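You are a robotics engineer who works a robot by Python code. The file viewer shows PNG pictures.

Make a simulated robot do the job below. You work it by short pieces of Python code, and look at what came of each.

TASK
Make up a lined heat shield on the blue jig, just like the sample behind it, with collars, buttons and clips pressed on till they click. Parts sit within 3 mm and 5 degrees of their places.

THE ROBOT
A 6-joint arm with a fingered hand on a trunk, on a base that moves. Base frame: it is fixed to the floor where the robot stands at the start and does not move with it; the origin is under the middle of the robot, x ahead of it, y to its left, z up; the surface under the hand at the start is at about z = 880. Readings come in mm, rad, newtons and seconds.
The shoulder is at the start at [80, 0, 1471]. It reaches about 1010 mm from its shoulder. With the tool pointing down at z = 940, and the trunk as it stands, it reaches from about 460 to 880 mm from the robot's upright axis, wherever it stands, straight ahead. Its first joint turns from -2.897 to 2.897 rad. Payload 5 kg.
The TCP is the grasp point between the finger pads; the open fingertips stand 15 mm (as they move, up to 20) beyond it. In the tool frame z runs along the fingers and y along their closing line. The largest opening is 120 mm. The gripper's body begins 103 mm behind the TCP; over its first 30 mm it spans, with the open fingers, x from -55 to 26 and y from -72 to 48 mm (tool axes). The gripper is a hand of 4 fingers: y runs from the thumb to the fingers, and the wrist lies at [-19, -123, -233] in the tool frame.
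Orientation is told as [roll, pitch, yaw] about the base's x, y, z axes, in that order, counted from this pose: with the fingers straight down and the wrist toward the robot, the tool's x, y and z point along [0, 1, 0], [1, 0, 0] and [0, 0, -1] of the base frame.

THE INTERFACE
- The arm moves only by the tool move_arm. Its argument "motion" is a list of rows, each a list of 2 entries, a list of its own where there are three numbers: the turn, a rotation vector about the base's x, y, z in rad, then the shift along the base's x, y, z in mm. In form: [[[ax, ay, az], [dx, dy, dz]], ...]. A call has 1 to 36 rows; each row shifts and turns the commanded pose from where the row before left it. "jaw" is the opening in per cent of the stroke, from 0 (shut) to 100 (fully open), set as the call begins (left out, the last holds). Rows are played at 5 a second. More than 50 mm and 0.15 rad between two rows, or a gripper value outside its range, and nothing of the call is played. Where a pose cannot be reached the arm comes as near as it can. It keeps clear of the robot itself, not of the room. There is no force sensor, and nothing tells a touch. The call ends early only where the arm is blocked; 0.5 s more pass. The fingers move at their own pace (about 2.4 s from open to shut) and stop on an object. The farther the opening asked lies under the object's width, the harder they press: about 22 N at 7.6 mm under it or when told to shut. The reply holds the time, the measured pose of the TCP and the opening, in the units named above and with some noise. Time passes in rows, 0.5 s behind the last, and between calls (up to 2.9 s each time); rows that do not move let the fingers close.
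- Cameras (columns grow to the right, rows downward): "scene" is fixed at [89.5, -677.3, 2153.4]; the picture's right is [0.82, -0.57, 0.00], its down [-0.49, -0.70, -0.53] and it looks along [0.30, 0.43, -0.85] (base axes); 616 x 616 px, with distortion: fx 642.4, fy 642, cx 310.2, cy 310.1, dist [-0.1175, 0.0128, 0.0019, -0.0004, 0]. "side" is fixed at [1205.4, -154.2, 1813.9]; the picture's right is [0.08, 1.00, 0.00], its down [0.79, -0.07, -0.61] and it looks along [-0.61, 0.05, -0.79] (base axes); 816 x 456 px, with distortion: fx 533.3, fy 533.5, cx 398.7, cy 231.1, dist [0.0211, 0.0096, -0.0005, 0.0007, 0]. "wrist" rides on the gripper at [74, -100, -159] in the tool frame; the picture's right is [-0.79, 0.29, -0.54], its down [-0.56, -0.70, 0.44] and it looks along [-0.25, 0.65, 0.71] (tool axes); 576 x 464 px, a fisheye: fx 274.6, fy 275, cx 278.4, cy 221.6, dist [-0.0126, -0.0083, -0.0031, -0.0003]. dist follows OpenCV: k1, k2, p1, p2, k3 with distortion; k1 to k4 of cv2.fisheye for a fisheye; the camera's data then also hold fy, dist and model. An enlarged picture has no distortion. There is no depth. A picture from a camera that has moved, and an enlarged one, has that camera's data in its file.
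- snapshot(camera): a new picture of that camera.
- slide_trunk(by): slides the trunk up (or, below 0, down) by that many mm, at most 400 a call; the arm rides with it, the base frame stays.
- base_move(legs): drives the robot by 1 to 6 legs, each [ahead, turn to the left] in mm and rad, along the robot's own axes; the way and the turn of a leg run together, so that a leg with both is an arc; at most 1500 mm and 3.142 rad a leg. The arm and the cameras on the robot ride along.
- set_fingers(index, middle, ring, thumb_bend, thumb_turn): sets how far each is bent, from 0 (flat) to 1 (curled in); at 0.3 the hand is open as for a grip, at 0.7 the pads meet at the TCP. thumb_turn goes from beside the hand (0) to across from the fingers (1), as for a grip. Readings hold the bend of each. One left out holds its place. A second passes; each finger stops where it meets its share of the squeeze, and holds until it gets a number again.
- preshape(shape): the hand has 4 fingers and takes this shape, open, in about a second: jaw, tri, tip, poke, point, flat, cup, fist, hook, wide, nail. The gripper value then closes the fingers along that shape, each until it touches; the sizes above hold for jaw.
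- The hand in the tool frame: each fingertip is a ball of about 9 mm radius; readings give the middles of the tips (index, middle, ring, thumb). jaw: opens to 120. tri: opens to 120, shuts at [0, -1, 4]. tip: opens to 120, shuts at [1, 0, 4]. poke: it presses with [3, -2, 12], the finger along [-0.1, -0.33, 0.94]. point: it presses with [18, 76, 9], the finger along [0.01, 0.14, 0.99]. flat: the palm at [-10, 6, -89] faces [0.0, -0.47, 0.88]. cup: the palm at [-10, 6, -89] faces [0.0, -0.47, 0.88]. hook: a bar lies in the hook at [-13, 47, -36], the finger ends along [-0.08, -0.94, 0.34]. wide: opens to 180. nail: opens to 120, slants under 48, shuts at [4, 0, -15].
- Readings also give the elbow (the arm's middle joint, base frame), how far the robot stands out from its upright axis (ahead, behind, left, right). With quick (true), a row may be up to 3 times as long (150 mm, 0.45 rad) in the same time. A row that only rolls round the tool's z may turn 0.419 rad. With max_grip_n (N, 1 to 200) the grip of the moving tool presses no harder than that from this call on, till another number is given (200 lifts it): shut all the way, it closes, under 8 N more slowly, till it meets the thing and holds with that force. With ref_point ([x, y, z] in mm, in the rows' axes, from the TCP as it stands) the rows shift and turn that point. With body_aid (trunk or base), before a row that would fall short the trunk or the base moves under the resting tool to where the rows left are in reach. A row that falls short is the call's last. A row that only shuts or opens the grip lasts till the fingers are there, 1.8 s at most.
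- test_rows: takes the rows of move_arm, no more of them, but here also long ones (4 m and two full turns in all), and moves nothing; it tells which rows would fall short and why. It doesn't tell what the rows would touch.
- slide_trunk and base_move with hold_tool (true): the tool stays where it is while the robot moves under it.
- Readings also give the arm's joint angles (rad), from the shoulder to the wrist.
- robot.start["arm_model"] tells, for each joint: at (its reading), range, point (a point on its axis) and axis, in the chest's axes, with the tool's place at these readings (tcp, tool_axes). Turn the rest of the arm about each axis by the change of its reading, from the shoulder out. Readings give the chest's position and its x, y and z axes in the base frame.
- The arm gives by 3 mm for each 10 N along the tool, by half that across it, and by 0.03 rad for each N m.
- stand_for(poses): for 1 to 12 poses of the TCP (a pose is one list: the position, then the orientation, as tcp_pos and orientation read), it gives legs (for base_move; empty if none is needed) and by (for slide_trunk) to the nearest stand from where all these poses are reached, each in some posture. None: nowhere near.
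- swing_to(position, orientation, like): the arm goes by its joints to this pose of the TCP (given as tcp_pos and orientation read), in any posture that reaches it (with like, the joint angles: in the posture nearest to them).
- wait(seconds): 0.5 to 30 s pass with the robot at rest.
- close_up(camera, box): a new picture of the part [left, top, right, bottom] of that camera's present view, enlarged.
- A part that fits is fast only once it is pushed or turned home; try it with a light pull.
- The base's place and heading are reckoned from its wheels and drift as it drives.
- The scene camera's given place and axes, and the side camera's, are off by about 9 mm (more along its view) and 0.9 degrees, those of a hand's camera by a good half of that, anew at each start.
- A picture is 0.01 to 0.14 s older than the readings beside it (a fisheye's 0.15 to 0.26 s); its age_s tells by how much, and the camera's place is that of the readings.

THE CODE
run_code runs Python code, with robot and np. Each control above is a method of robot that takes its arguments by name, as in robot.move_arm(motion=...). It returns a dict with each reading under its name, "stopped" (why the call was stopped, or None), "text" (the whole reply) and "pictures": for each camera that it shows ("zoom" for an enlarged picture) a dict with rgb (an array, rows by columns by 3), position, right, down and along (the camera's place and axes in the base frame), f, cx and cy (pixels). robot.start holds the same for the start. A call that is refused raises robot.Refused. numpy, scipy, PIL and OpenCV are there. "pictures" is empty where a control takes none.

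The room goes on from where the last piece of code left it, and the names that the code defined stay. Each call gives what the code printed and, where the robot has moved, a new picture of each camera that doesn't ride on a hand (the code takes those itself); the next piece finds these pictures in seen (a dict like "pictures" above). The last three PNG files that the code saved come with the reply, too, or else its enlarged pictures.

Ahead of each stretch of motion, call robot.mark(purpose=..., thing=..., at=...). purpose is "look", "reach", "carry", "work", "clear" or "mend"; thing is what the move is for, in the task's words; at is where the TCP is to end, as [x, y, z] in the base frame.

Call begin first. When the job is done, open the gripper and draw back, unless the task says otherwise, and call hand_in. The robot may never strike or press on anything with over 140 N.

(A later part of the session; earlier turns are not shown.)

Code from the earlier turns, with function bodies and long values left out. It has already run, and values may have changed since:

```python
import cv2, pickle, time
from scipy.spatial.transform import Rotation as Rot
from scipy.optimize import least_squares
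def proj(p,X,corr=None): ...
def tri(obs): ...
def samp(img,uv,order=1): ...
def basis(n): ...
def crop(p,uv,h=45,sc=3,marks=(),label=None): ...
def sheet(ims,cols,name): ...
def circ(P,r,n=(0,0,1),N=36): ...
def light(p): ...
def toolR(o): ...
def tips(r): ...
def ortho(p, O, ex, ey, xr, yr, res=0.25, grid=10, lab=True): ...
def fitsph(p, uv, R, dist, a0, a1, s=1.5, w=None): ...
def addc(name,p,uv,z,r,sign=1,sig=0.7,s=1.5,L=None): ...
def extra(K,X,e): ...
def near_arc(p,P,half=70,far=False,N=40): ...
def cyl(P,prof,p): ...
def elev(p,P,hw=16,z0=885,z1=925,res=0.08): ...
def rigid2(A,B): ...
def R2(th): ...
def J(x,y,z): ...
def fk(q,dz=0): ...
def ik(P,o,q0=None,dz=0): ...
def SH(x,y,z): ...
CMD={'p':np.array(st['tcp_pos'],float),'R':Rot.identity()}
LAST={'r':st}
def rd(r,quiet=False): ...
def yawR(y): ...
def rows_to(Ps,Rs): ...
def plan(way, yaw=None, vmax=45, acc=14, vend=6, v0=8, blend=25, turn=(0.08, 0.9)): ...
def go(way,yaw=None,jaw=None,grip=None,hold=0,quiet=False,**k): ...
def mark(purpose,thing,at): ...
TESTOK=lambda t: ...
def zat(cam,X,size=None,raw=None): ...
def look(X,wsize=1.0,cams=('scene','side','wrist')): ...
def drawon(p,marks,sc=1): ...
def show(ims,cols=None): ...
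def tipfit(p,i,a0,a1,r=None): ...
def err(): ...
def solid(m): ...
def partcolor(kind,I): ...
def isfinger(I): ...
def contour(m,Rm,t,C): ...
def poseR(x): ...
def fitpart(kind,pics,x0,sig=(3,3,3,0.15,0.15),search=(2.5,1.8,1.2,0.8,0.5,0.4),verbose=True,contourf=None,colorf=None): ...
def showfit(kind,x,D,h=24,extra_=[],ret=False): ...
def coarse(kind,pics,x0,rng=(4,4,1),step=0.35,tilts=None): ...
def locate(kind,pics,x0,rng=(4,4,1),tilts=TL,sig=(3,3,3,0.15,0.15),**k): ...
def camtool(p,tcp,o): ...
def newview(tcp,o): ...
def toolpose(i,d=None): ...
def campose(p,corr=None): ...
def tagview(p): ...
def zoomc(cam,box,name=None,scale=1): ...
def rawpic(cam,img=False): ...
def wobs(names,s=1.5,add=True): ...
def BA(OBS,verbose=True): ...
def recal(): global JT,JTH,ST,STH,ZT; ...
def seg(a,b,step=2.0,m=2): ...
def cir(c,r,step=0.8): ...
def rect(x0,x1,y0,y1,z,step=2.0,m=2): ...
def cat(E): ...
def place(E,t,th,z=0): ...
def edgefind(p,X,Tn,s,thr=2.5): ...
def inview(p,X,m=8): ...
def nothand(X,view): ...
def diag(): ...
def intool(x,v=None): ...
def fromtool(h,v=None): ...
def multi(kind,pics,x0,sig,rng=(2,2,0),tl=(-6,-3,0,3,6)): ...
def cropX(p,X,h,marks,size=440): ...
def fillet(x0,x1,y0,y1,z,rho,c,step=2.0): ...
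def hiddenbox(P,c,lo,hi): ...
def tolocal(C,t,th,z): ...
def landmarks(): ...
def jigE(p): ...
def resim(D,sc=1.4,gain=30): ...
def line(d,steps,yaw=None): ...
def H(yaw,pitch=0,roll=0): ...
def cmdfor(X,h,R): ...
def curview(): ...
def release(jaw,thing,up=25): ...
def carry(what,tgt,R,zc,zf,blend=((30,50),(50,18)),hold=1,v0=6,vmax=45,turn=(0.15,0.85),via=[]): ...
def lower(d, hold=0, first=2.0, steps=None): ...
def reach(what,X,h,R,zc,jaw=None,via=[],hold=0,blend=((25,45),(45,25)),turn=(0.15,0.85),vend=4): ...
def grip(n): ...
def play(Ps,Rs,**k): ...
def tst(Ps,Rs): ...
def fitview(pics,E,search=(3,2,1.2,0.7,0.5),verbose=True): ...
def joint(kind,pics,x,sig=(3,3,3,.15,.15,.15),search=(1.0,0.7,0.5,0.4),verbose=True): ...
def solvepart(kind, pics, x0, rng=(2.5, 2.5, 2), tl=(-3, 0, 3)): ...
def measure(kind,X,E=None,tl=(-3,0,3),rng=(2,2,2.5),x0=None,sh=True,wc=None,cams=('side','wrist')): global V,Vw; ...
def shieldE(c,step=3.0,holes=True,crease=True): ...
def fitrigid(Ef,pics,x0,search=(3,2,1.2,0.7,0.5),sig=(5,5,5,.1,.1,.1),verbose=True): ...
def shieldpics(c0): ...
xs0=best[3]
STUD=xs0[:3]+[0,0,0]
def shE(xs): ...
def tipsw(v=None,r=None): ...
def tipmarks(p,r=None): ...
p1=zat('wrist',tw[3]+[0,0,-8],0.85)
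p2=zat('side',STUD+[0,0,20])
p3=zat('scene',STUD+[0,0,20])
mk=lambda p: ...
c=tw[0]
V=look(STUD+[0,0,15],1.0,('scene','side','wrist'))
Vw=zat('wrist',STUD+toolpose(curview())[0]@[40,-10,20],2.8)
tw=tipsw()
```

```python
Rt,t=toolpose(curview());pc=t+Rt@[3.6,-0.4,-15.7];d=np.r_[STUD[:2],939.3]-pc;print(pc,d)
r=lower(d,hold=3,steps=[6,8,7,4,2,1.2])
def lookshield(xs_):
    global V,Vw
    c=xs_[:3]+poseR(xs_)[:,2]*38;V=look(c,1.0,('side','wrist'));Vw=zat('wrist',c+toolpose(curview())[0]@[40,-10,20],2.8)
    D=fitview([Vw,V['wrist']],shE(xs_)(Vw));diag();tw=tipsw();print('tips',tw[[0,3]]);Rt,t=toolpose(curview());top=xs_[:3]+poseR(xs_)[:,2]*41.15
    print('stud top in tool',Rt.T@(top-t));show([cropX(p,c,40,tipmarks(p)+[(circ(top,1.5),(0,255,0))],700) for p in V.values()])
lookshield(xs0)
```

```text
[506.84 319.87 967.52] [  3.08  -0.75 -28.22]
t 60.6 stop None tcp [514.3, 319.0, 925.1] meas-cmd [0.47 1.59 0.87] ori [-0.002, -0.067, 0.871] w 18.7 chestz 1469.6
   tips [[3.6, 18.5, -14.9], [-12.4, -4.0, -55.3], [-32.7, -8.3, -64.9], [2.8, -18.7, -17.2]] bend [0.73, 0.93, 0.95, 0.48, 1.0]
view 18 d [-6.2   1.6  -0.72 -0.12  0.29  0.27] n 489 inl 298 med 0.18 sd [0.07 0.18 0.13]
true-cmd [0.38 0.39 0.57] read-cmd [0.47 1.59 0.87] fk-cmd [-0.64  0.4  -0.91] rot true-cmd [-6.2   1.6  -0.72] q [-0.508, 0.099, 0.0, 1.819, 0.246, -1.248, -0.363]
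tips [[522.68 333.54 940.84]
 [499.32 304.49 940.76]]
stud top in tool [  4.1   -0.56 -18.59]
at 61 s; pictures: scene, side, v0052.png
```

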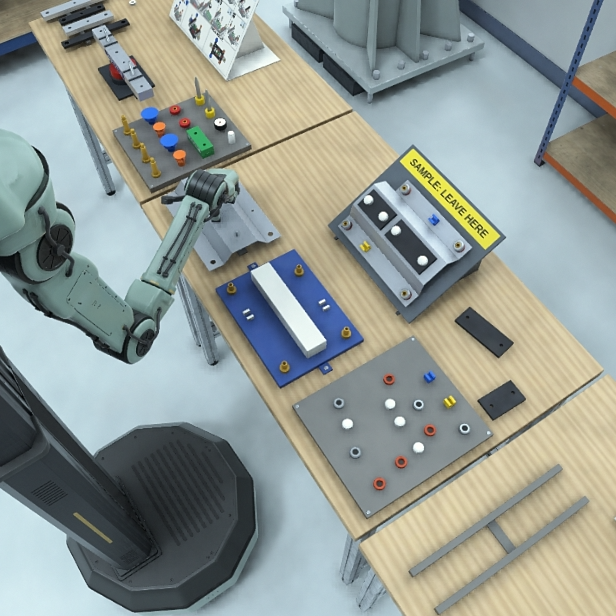

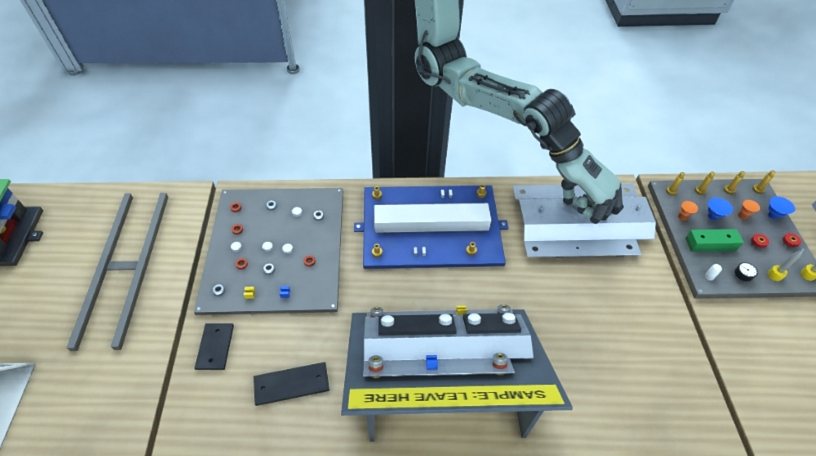

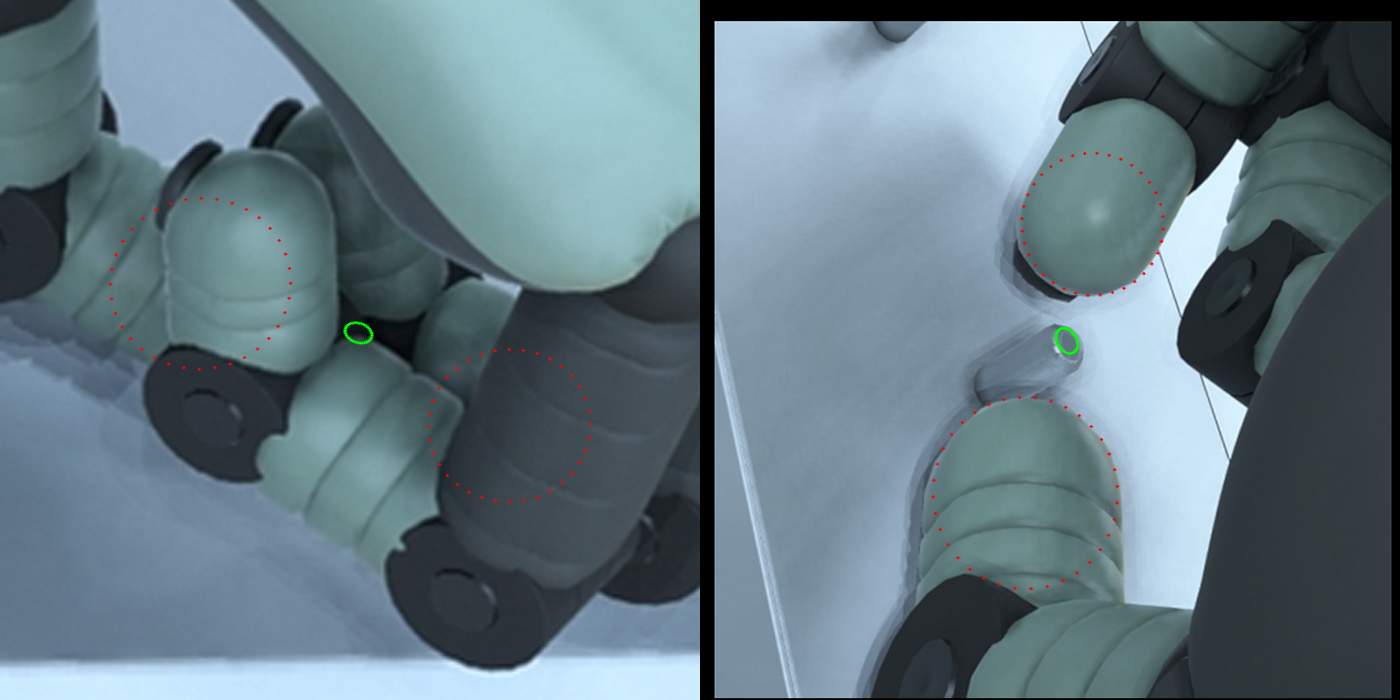

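```python
r=play([],[],jaw=0,grip=200,hold=2)
xs,D=fitrigid(shieldE,shieldpics(xs0[:3]),xs0)
lookshield(xs)
```

```text
t 62.5 stop None tcp [514.4, 319.0, 925.0] meas-cmd [0.57 1.59 0.77] ori [-0.004, -0.069, 0.873] w 0.1 chestz 1469.6
   tips [[4.7, 7.3, -15.0], [-11.3, -5.4, -66.4], [-32.8, -7.3, -73.4], [1.7, -11.5, -17.7]] bend [0.75, 0.99, 1.0, 0.5, 1.0]
pose [511.28 318.41 902.18] [ 0.05  0.01 -1.74] n [411, 268, 603] inl 899 med 0.16 sd [0.03 0.05 0.05] [0.02 0.03 0.02]
view 19 d [-2.57  1.91 -1.38  0.21 -0.28  0.33] n 489 inl 292 med 0.17 sd [0.06 0.17 0.12]
true-cmd [ 0.71 -0.18  0.63] read-cmd [0.57 1.59 0.77] fk-cmd [-0.09  1.24 -0.28] rot true-cmd [-2.57  1.91 -1.38] q [-0.508, 0.099, 0.0, 1.819, 0.248, -1.244, -0.363]
tips [[514.99 325.06 940.31]
 [505.09 308.64 941.75]]
stud top in tool [  3.23   0.01 -18.51]
at 63 s; pictures: scene, side, v0053.png
```

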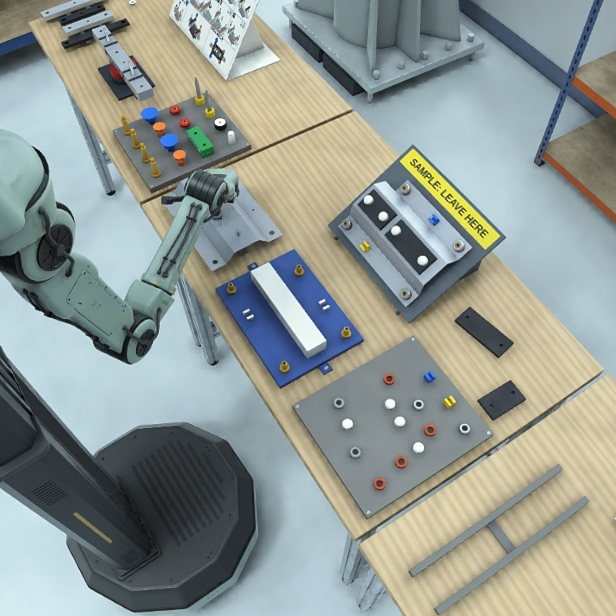

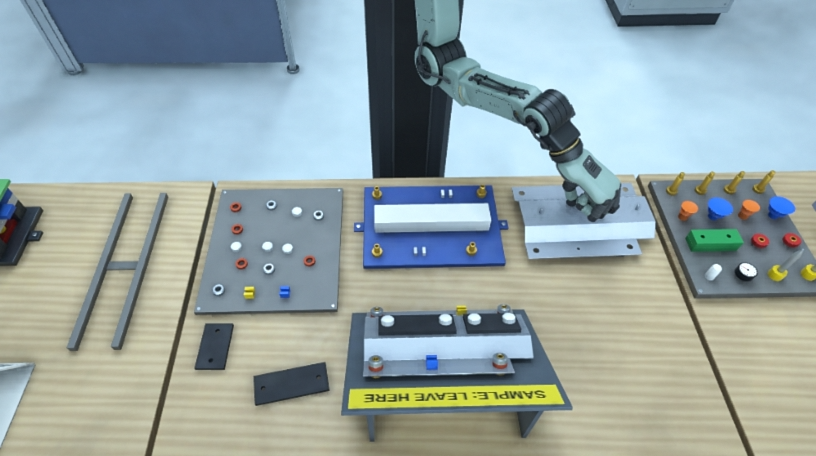

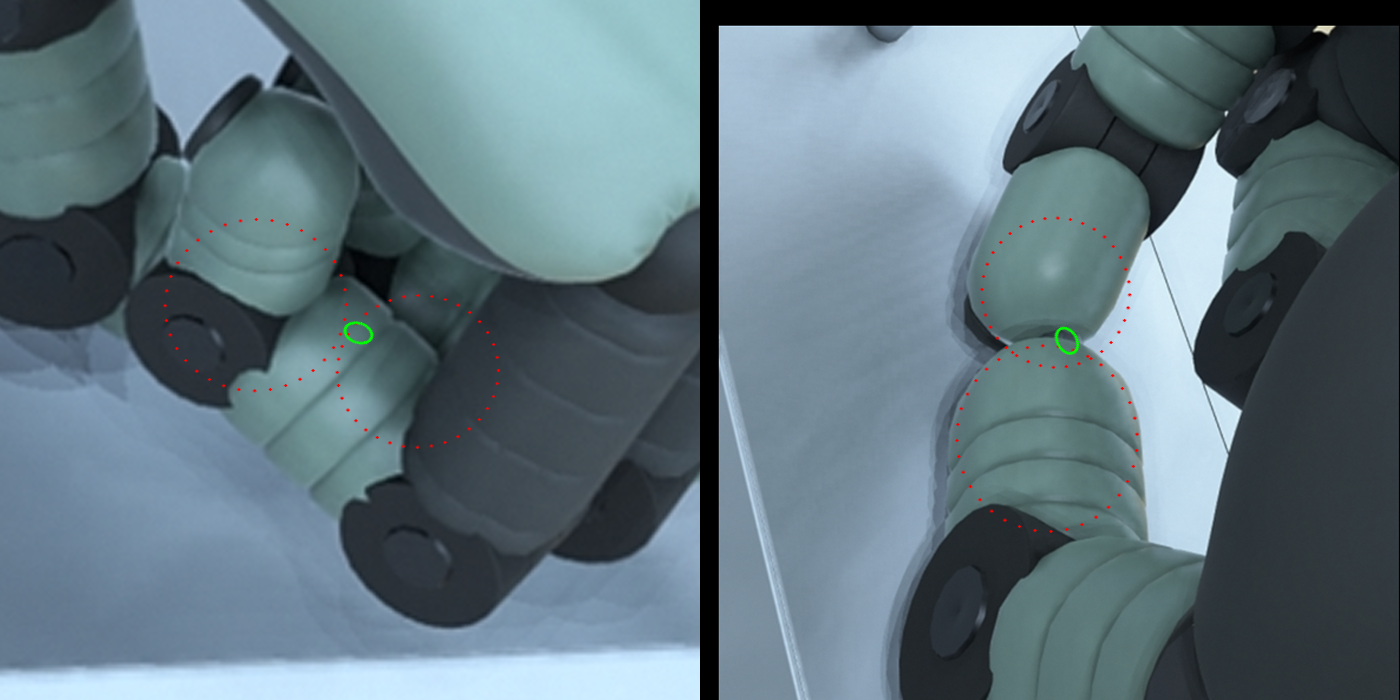

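```python
mark('carry','heat shield onto the sleeves',[492,-16,926])
r=play(*line([0,0,6],[1.5,2,2,1]),hold=3,test=False)
def shieldpose(x0,wide=True,cams=None):
    pp=shieldpics(x0[:3]);best=None
    starts=[x0]+([x0+np.r_[0,0,dz,np.radians(a),np.radians(b),0] for dz in (-2.5,0) for a,b in((2,0),(-2,0),(0,2.5),(0,-2.5))] if wide else [])
    for s_ in starts:
        xx,D=fitrigid(shieldE,pp,s_,search=(5,3,2,1.2,0.7,0.5),verbose=False)
        r0=np.concatenate([((proj(p,P)-q)*nn).sum(1)/ppm for p,P,q,nn,ppm in D]);s=np.exp(-0.5*(r0/0.2)**2).sum()
        if best is None or s>best[0]: best=(s,xx)
        if s>880: break
    xx,D=fitrigid(shieldE,pp,best[1],search=(0.7,0.5));print('score',round(best[0]));return xx,D
xs1,D=shieldpose(xs+[0,0,5,0,0,0]);show(resim(D[2:],2))
```

```text
t 64.4 stop None tcp [514.4, 317.1, 929.3] meas-cmd [ 0.57 -0.31 -0.93] ori [-0.003, -0.069, 0.873] w 0.1 chestz 1469.6
   tips [[4.7, 7.3, -15.0], [-11.5, -2.4, -69.7], [-33.0, -5.5, -77.1], [1.7, -11.5, -17.7]] bend [0.75, 1.0, 1.0, 0.5, 1.0]
pose [510.2  319.72 901.79] [ 3.03 -0.07 -2.92] n [139, 117, 141] inl 202 med 0.24 sd [0.05 0.11 0.12] [0.05 0.08 0.04]
score 203
at 64 s; pictures: scene, side, v0054.png
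```

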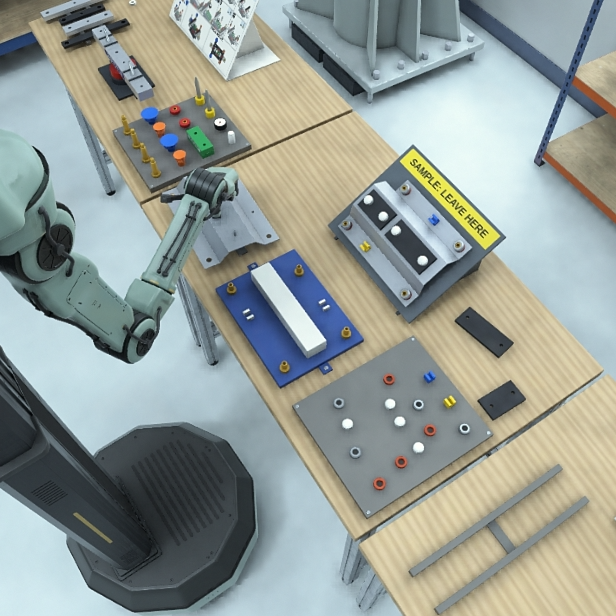

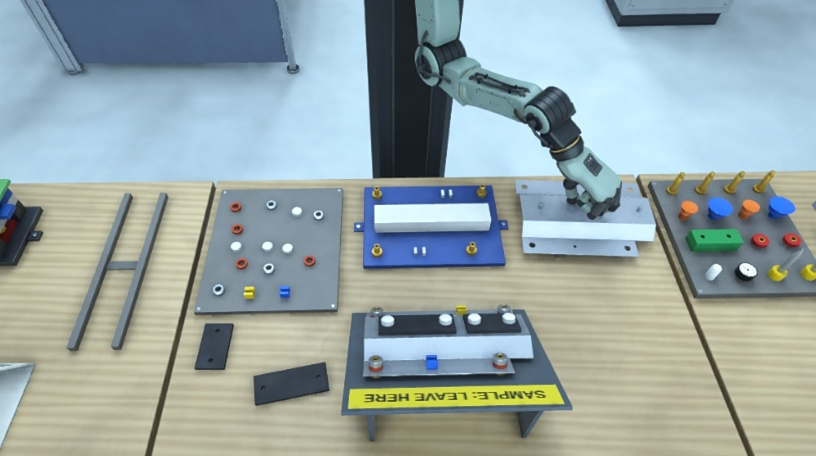

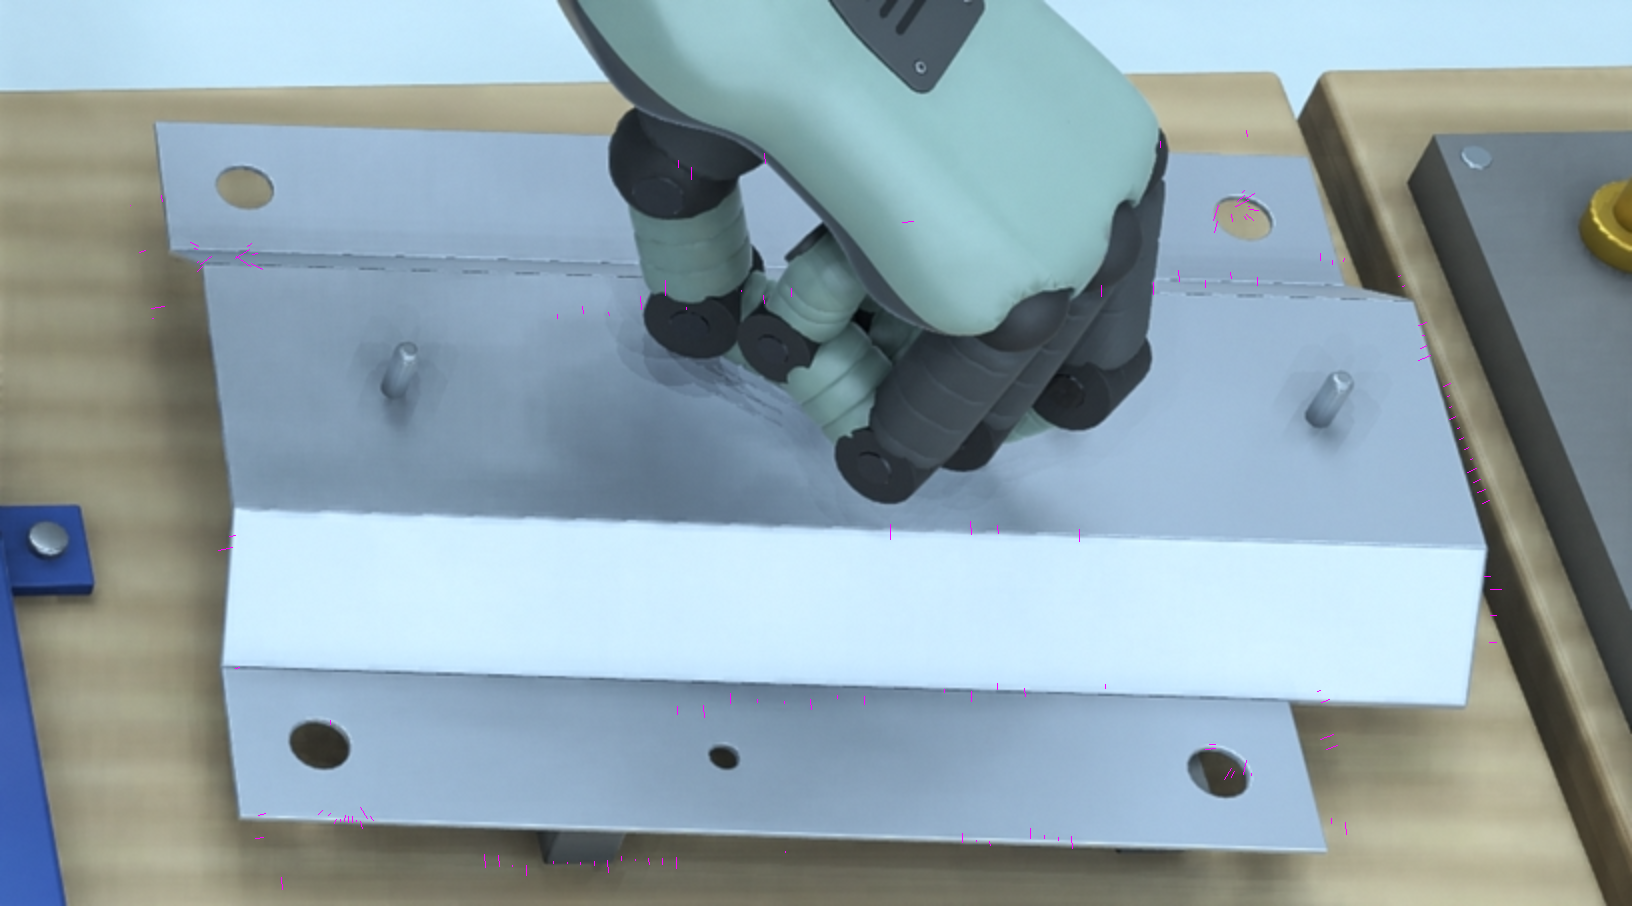

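```python
pp=[d[0] for d in D]
def pnp(x0,obs):
    f=lambda x:np.concatenate([proj(p,poseR(x)@np.array(P,float)+x[:3])-np.array(uv) for p,P,uv in obs])
    s=least_squares(f,x0);print('pnp',s.x[:3],np.degrees(s.x[3:]),np.abs(s.fun).max());return s.x
xi=pnp(xs,[(pp[2],P,np.array(u)/2-0.25) for P,u in [((-80,-120,0),(245,187)),((-80,120,0),(1244,217)),((80,-120,0),(320,745)),((80,80,0),(1219,772)),((80,-30,0),(724,757)),((0,-100,41.1),(406,349)),((0,110,41.1),(1342,378)),((100,-140,-.5),(240,818)),((100,100,-.5),(1326,851)),((-100,-140,0),(155,122))]])
xs1,D=fitrigid(shieldE,pp,xi,search=(4,3,2,1.2,0.7,0.5));show(resim(D[:1],1.3)+resim(D[2:],1.2))
lookshield(xs1)
```

```text
pnp [508.5  318.33 906.39] [-0.    2.48 -6.39] 1.0632451841674424
pose [509.15 318.13 907.21] [-0.05  2.35 -6.48] n [410, 290, 584] inl 879 med 0.17 sd [0.03 0.05 0.05] [0.02 0.03 0.02]
view 20 d [ -7.43  -4.11 -19.79   0.29  -1.6   -0.54] n 460 inl 245 med 0.23 sd [0.07 0.2  0.1 ]
true-cmd [ 0.79 -1.5  -0.24] read-cmd [ 0.57 -0.31 -0.93] fk-cmd [-0.92  0.54 -1.18] rot true-cmd [ -7.43  -4.11 -19.79] q [-0.508, 0.101, 0.0, 1.833, 0.246, -1.262, -0.36]
tips [[515.12 323.81 945.41]
 [504.91 307.58 946.87]]
stud top in tool [  4.18   0.44 -18.38]
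at 64 s; pictures: v0055.png, v0056.png
```

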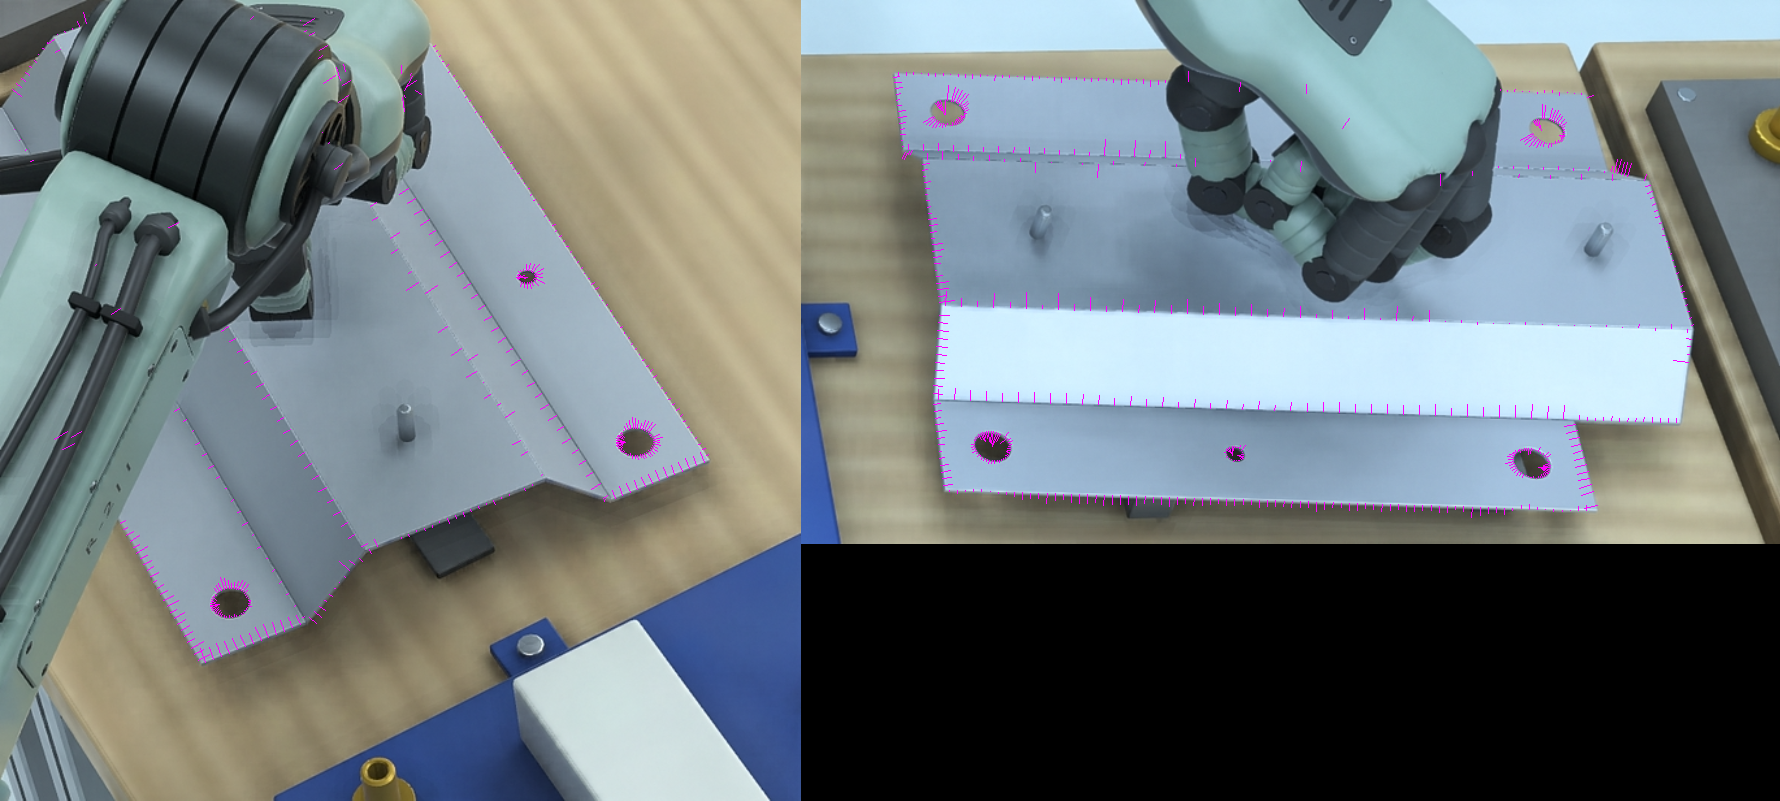

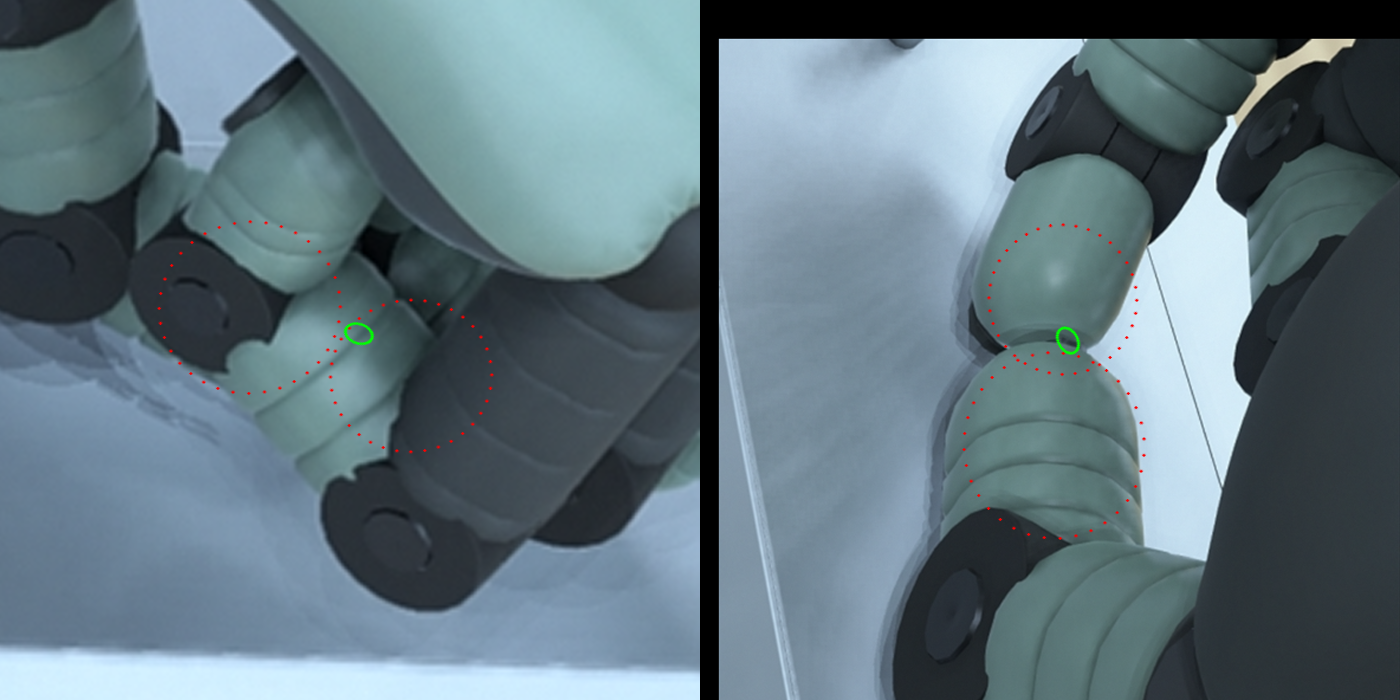

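```python
mark('mend','heat shield back onto its stand',CMD['p']-[0,0,6])
r=play(*line([0,0,-6],[3,3]),test=False,quiet=True)
r=play([],[],jaw=16,hold=1)
def holes_init(pp,x0):
    return x0
pp=shieldpics(xs0[:3]);best=None
for yw in np.arange(-14,-1,1.5):
    xx,D=fitrigid(shieldE,pp,np.r_[510,318.5,902.2,0,0,np.radians(yw)],search=(4,2.5,1.5,0.7),verbose=False)
    r0=np.concatenate([((proj(p,P)-q)*nn).sum(1)/ppm for p,P,q,nn,ppm in D]);s=np.exp(-0.5*(r0/0.2)**2).sum()
    if best is None or s>best[0]: best=(s,xx)
xs2,D=fitrigid(shieldE,pp,best[1],search=(0.7,0.5));print(best[0]);show(resim(D[:1],1.3)+resim(D[2:],1.2))
for nm,P in (('pick',[503,269,942]),('lift',[503,269,975]),('over',[488.6,-66,975]),('down',[488.6,-66,944])):
    for yaw,rl in ((87,0),(87,8),(87,15),(87,-8),(-93,0),(-93,-15)):
        R=Rot.from_euler('z',yaw,degrees=True)*Rot.from_euler('x',rl,degrees=True);q=None
        for u in np.linspace(0.3,1,3): q,c=ik(np.array(P,float),(Rot.from_rotvec(R.as_rotvec()*u)).as_euler('xyz'),q)
        print(nm,yaw,rl,q,fk(q)[2][3])
```

```text
t 66.9 stop None tcp [515.1, 318.0, 925.0] meas-cmd [1.27 0.59 0.77] ori [-0.002, -0.065, 0.874] w 20.0 chestz 1469.6
   tips [[3.7, 19.2, -15.3], [-10.8, -4.1, -55.4], [-32.6, -8.1, -66.7], [1.9, -19.7, -16.3]] bend [0.72, 0.93, 0.95, 0.48, 1.0]
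pose [514.04 316.   902.17] [ 0.04 -0.02 -6.34] n [429, 287, 620] inl 920 med 0.15 sd [0.03 0.05 0.05] [0.02 0.03 0.02]
857.818997680894
pick 87 0 [-0.32  0.23  0.    1.73  0.6  -1.67 -1.05] [ 203.52   41.15 1082.45]
pick 87 8 [-0.3   0.3   0.    1.61  0.66 -1.74 -1.  ] [ 229.65   45.87 1092.38]
pick 87 15 [-0.28  0.36  0.    1.5   0.71 -1.79 -0.96] [ 251.74   49.23 1102.39]
pick 87 -8 [-0.35  0.16  0.    1.82  0.54 -1.58 -1.1 ] [ 176.36   35.13 1074.17]
pick -93 0 [-0.76  0.5   0.    1.31 -0.55 -2.24  2.13] [ 244.84  158.23 1131.2 ]
pick -93 -15 [-0.69  0.63  0.    1.09 -0.42 -2.29  2.04] [ 287.28  171.74 1162.68]
lift 87 0 [-0.32  0.26  0.    1.79  0.61 -1.74 -1.  ] [ 212.8    44.24 1085.9 ]
lift 87 8 [-0.3   0.32  0.    1.68  0.67 -1.81 -0.94] [ 237.55   48.3  1095.93]
lift 87 15 [-0.28  0.38  0.    1.57  0.73 -1.86 -0.9 ] [ 258.12   51.06 1105.7 ]
lift 87 -8 [-0.35  0.19  0.    1.89  0.54 -1.66 -1.05] [ 186.57   38.84 1077.17]
lift -93 0 [-0.76  0.52  0.    1.38 -0.59 -2.31  2.07] [ 248.54  161.78 1134.73]
lift -93 -15 [-0.69  0.63  0.    1.17 -0.45 -2.38  1.99] [ 289.03  173.19 1164.7 ]
over 87 0 [ 0.42  0.26  0.    1.78  0.74 -2.16 -1.55] [ 209.77  -58.81 1086.73]
over 87 8 [ 0.4   0.33  0.    1.67  0.73 -2.23 -1.48] [ 234.02  -65.35 1096.96]
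over 87 15 [ 0.38  0.38  0.    1.56  0.72 -2.27 -1.43] [ 254.24  -70.19 1106.91]
over 87 -8 [ 0.45  0.19  0.    1.88  0.76 -2.09 -1.63] [ 184.2   -50.81 1077.83]
over -93 0 [-0.15  0.12  0.    1.98 -0.75 -2.1   1.38] [ 165.71   12.43 1070.34]
over -93 -15 [-0.12  0.25  0.    1.79 -0.79 -2.24  1.21] [ 218.21   16.44 1085.6 ]
down 87 0 [ 0.42  0.24  0.    1.72  0.71 -2.1  -1.61] [ 201.4   -55.05 1083.43]
down 87 8 [ 0.4   0.31  0.    1.61  0.69 -2.16 -1.55] [ 226.88  -62.34 1093.56]
down 87 15 [ 0.38  0.37  0.    1.49  0.68 -2.21 -1.49] [ 248.49  -67.89 1103.76]
down 87 -8 [ 0.45  0.17  0.    1.82  0.73 -2.03 -1.69] [ 175.01  -46.38 1074.94]
down -93 0 [-0.15  0.09  0.    1.92 -0.72 -2.03  1.44] [ 154.71   10.82 1068.07]
down -93 -15 [-0.12  0.23  0.    1.72 -0.75 -2.18  1.28] [ 209.23   15.36 1082.42]
at 67 s; pictures: scene, side, v0057.png
```

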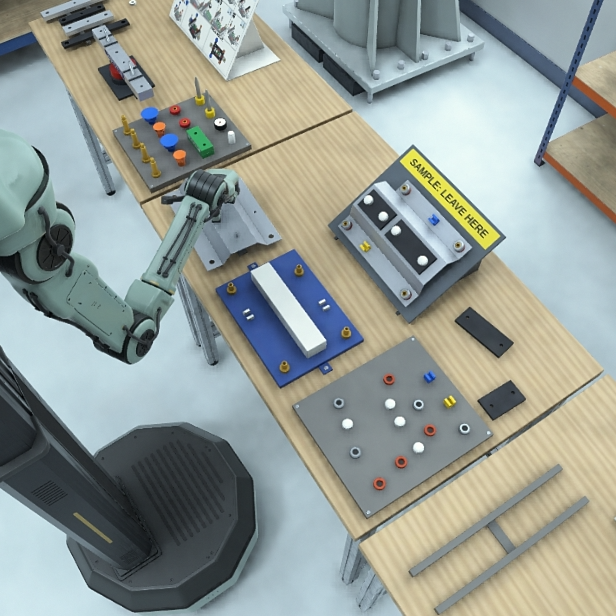

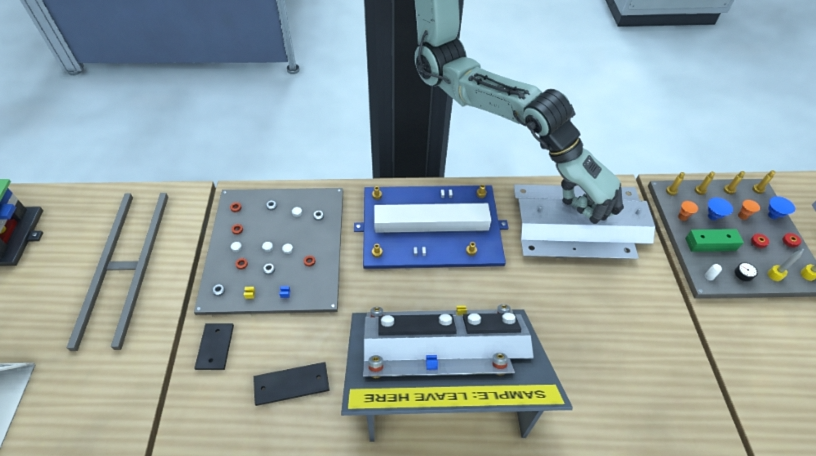

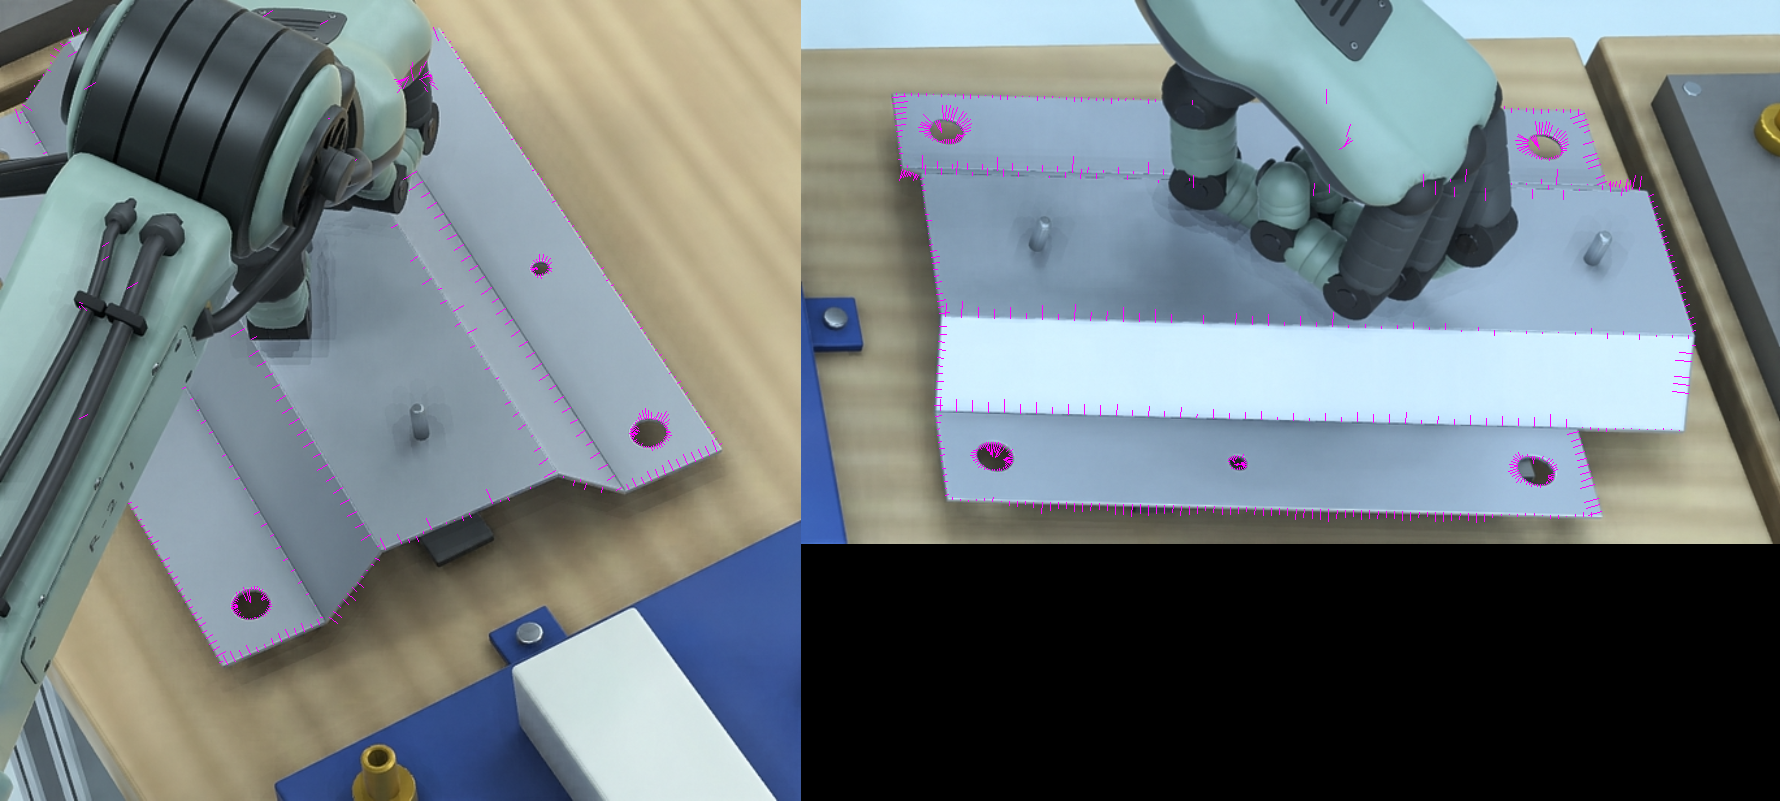

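```python
for rl in (-15,-20,-25):
    R=H(86.8,-1,rl);print(rl,R.as_euler('xyz',degrees=True))
    for nm,P in (('pick',[508,266,942]),('over',[487,-66,972]),('down',[487,-66,944])):
        q=None
        for u in np.linspace(0.3,1,3): q,c=ik(np.array(P,float),(Rot.from_rotvec(R.as_rotvec()*u)).as_euler('xyz'),q)
        print('  ',nm,q,fk(q)[2][3])
    print(tst([np.array(P,float) for P in ([514,318,975],[508,266,975],[508,266,942],[508,266,975],[487,-66,975],[487,-66,942])],[CMD['R']]+[R]*5))
```

```text
-15 [-15.   -1.   86.8]
   pick [-0.36  0.1   0.    1.89  0.5  -1.48 -1.16] [ 153.3    27.39 1068.6 ]
   over [ 0.49  0.13  0.    1.94  0.79 -2.01 -1.71] [ 158.48  -42.18 1070.83]
   down [ 0.49  0.1   0.    1.89  0.77 -1.95 -1.77] [ 150.18  -37.78 1068.84]
every row is in reach
-20 [-20.   -1.   86.8]
   pick [-0.38  0.05  0.    1.93  0.47 -1.4  -1.19] [ 135.51   22.1  1065.4 ]
   over [ 0.51  0.08  0.    1.99  0.81 -1.95 -1.78] [ 141.54  -34.92 1067.15]
   down [ 0.51  0.06  0.    1.93  0.79 -1.9  -1.84] [ 133.28  -30.32 1065.59]
every row is in reach
-25 [-25.   -1.   86.8]
   pick [-0.4   0.01  0.    1.96  0.43 -1.32 -1.23] [ 117.82   16.08 1063.04]
   over [ 0.53  0.03  0.    2.02  0.83 -1.89 -1.84] [ 124.56  -26.82 1064.27]
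   down [ 0.53  0.01  0.    1.96  0.81 -1.84 -1.91] [ 116.55  -22.12 1063.18]
every row is in reach
at 67 s; pictures: scene, side
```

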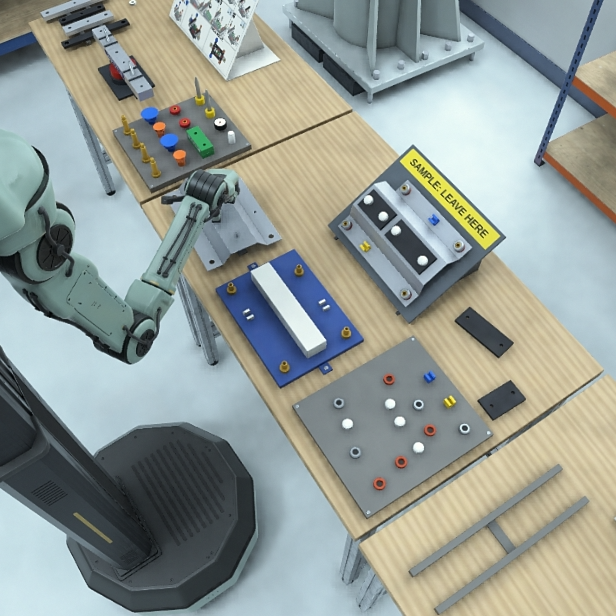

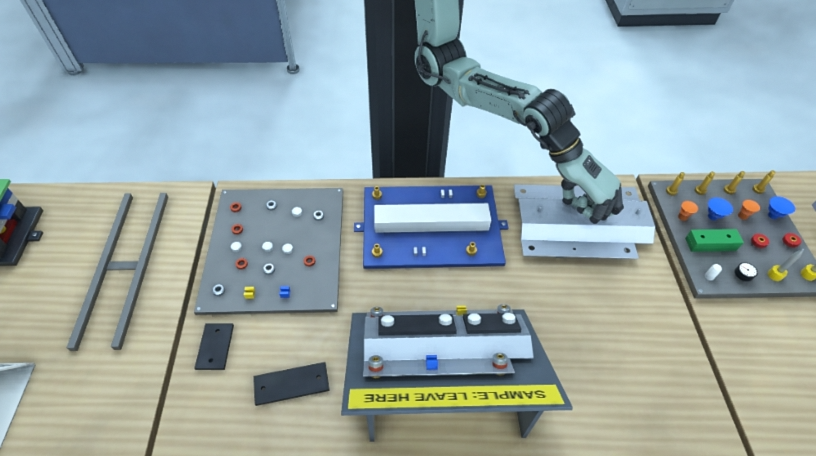

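```python
def SP(xs,P): return xs[:3]+poseR(xs)@np.array(P,float)
RG=H(90+np.degrees(xs2[5]),-0.7,-18)
mid=SP(xs2,(0,-50,36.1));T=cmdfor(mid+[0,0,14],[0.2,-0.8,4.3],RG);print(mid,T)
mark('reach','heat shield by two of its studs',T-[0,0,14]);p0=CMD['p']
Ps,Rs=plan([[p0[0],p0[1],980],[T[0],T[1],980],T],RG,blend=[(20,25),(25,14)],vmax=12,v0=12,vend=3,acc=6,turn=(0.2,0.85));print(len(Ps),np.array(Ps)[:,2])
r=play(Ps,Rs,jaw=94,hold=3)
def lookshield2(xs_):
    global V,Vw
    c=SP(xs_,(0,-50,36));V=look(c,1.9,('side','wrist'));Vw=zat('wrist',c+toolpose(curview())[0]@[40,-10,20],2.8)
    D=fitview([Vw,V['wrist']],shE(xs_)(Vw));diag();tw=tipsw();print('tips in shield frame',(tw[[0,3]]-xs_[:3])@poseR(xs_))
    tops=[(circ(SP(xs_,(0,y,41.15)),1.5),(0,255,0)) for y in(-100,0)]
    show([drawon(p,tipmarks(p)+tops,1.3) for p in V.values()])
lookshield2(xs2)
```

```text
[508.5  266.27 938.23] [506.95 267.04 956.09]
11 [935.76 947.28 958.81 970.   977.53 979.9  979.63 976.61 967.61 958.97 956.09]
t 69.8 stop None tcp [506.6, 268.6, 954.8] meas-cmd [-0.35  1.56 -1.29] ori [-0.317, -0.016, 1.46] w 111.2 chestz 1469.6
   tips [[-0.5, 63.8, 4.2], [-11.5, -4.0, -55.0], [-32.6, -8.1, -66.7], [-0.3, -65.8, 3.7]] bend [0.32, 0.93, 0.95, 0.33, 0.97]
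view 21 d [ 0.15  0.57 -1.79 -0.64 -0.56  0.41] n 756 inl 566 med 0.12 sd [0.07 0.05 0.12]
true-cmd [-0.14 -0.46  0.71] read-cmd [-0.35  1.56 -1.29] fk-cmd [-0.91 -0.59 -1.61] rot true-cmd [ 0.15  0.57 -1.79] q [-0.389, 0.066, 0.0, 1.958, 0.436, -1.438, -1.101]
tips in shield frame [[   0.18   13.98   51.56]
 [  -0.4  -115.62   50.49]]
at 70 s; pictures: scene, side, v0058.png
```

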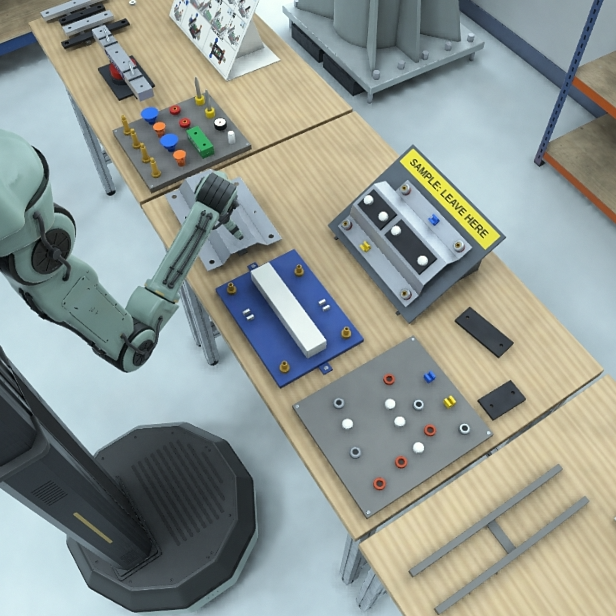

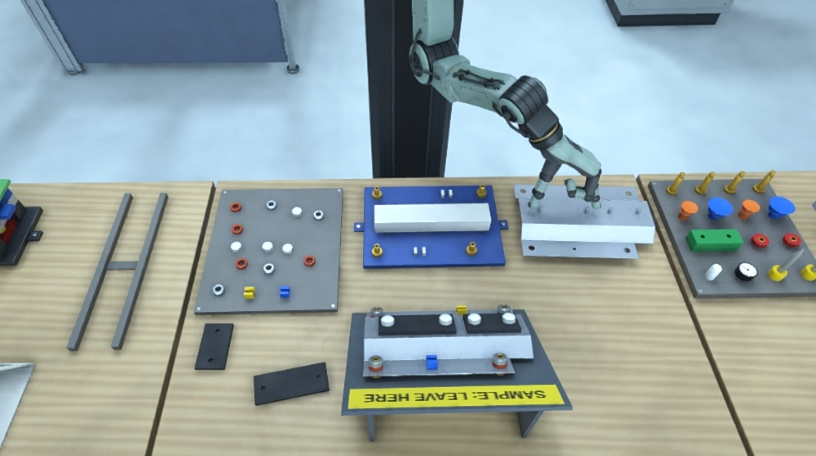

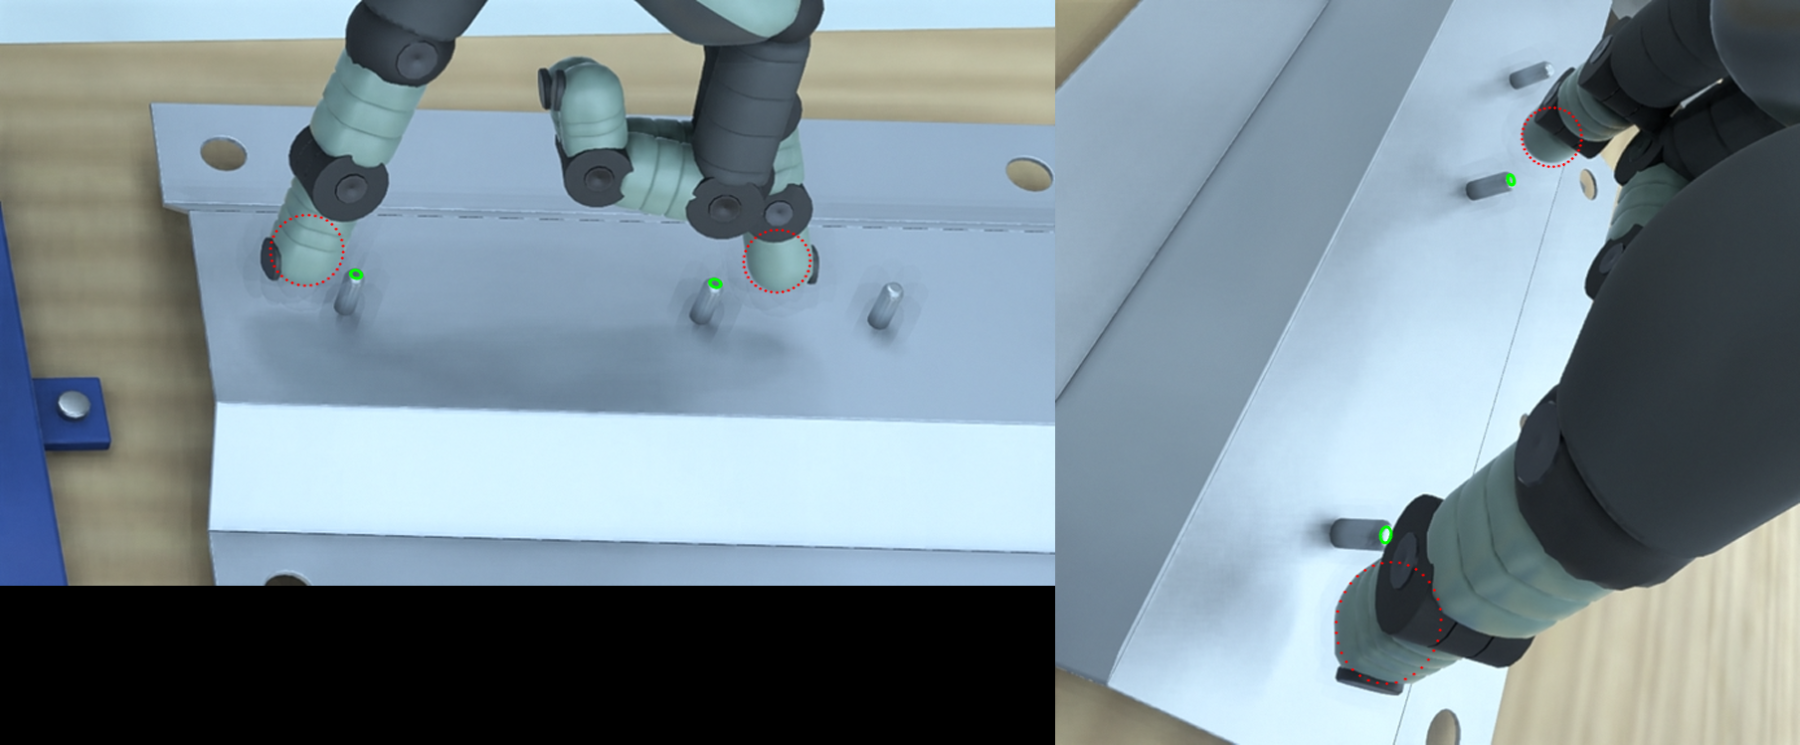

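```python
RG=H(90+np.degrees(xs2[5])+0.2,-0.2,-18)
Ps,Rs=line([0.1,-0.2,-15.3],[3,5,4.5,2.5],RG);r=play(Ps,Rs,hold=2,test=False)
lookshield2(xs2)
```

```text
t 71.2 stop None tcp [507.7, 267.2, 941.3] meas-cmd [0.65 0.36 0.51] ori [-0.314, -0.007, 1.467] w 111.2 chestz 1469.6
   tips [[-0.5, 63.8, 4.2], [-11.5, -4.0, -55.0], [-32.6, -8.1, -66.7], [-0.3, -65.8, 3.7]] bend [0.32, 0.93, 0.95, 0.33, 0.97]
view 22 d [ 1.4   3.38 -5.78 -0.19 -0.18  0.14] n 708 inl 524 med 0.12 sd [0.06 0.05 0.11]
true-cmd [ 0.31 -0.08  0.44] read-cmd [0.65 0.36 0.51] fk-cmd [-0.05  0.03 -1.11] rot true-cmd [ 1.4   3.38 -5.78] q [-0.391, 0.063, 0.0, 1.92, 0.435, -1.41, -1.121]
tips in shield frame [[   0.72   14.18   35.49]
 [   0.08 -115.42   35.42]]
at 71 s; pictures: scene, side, v0059.png
```

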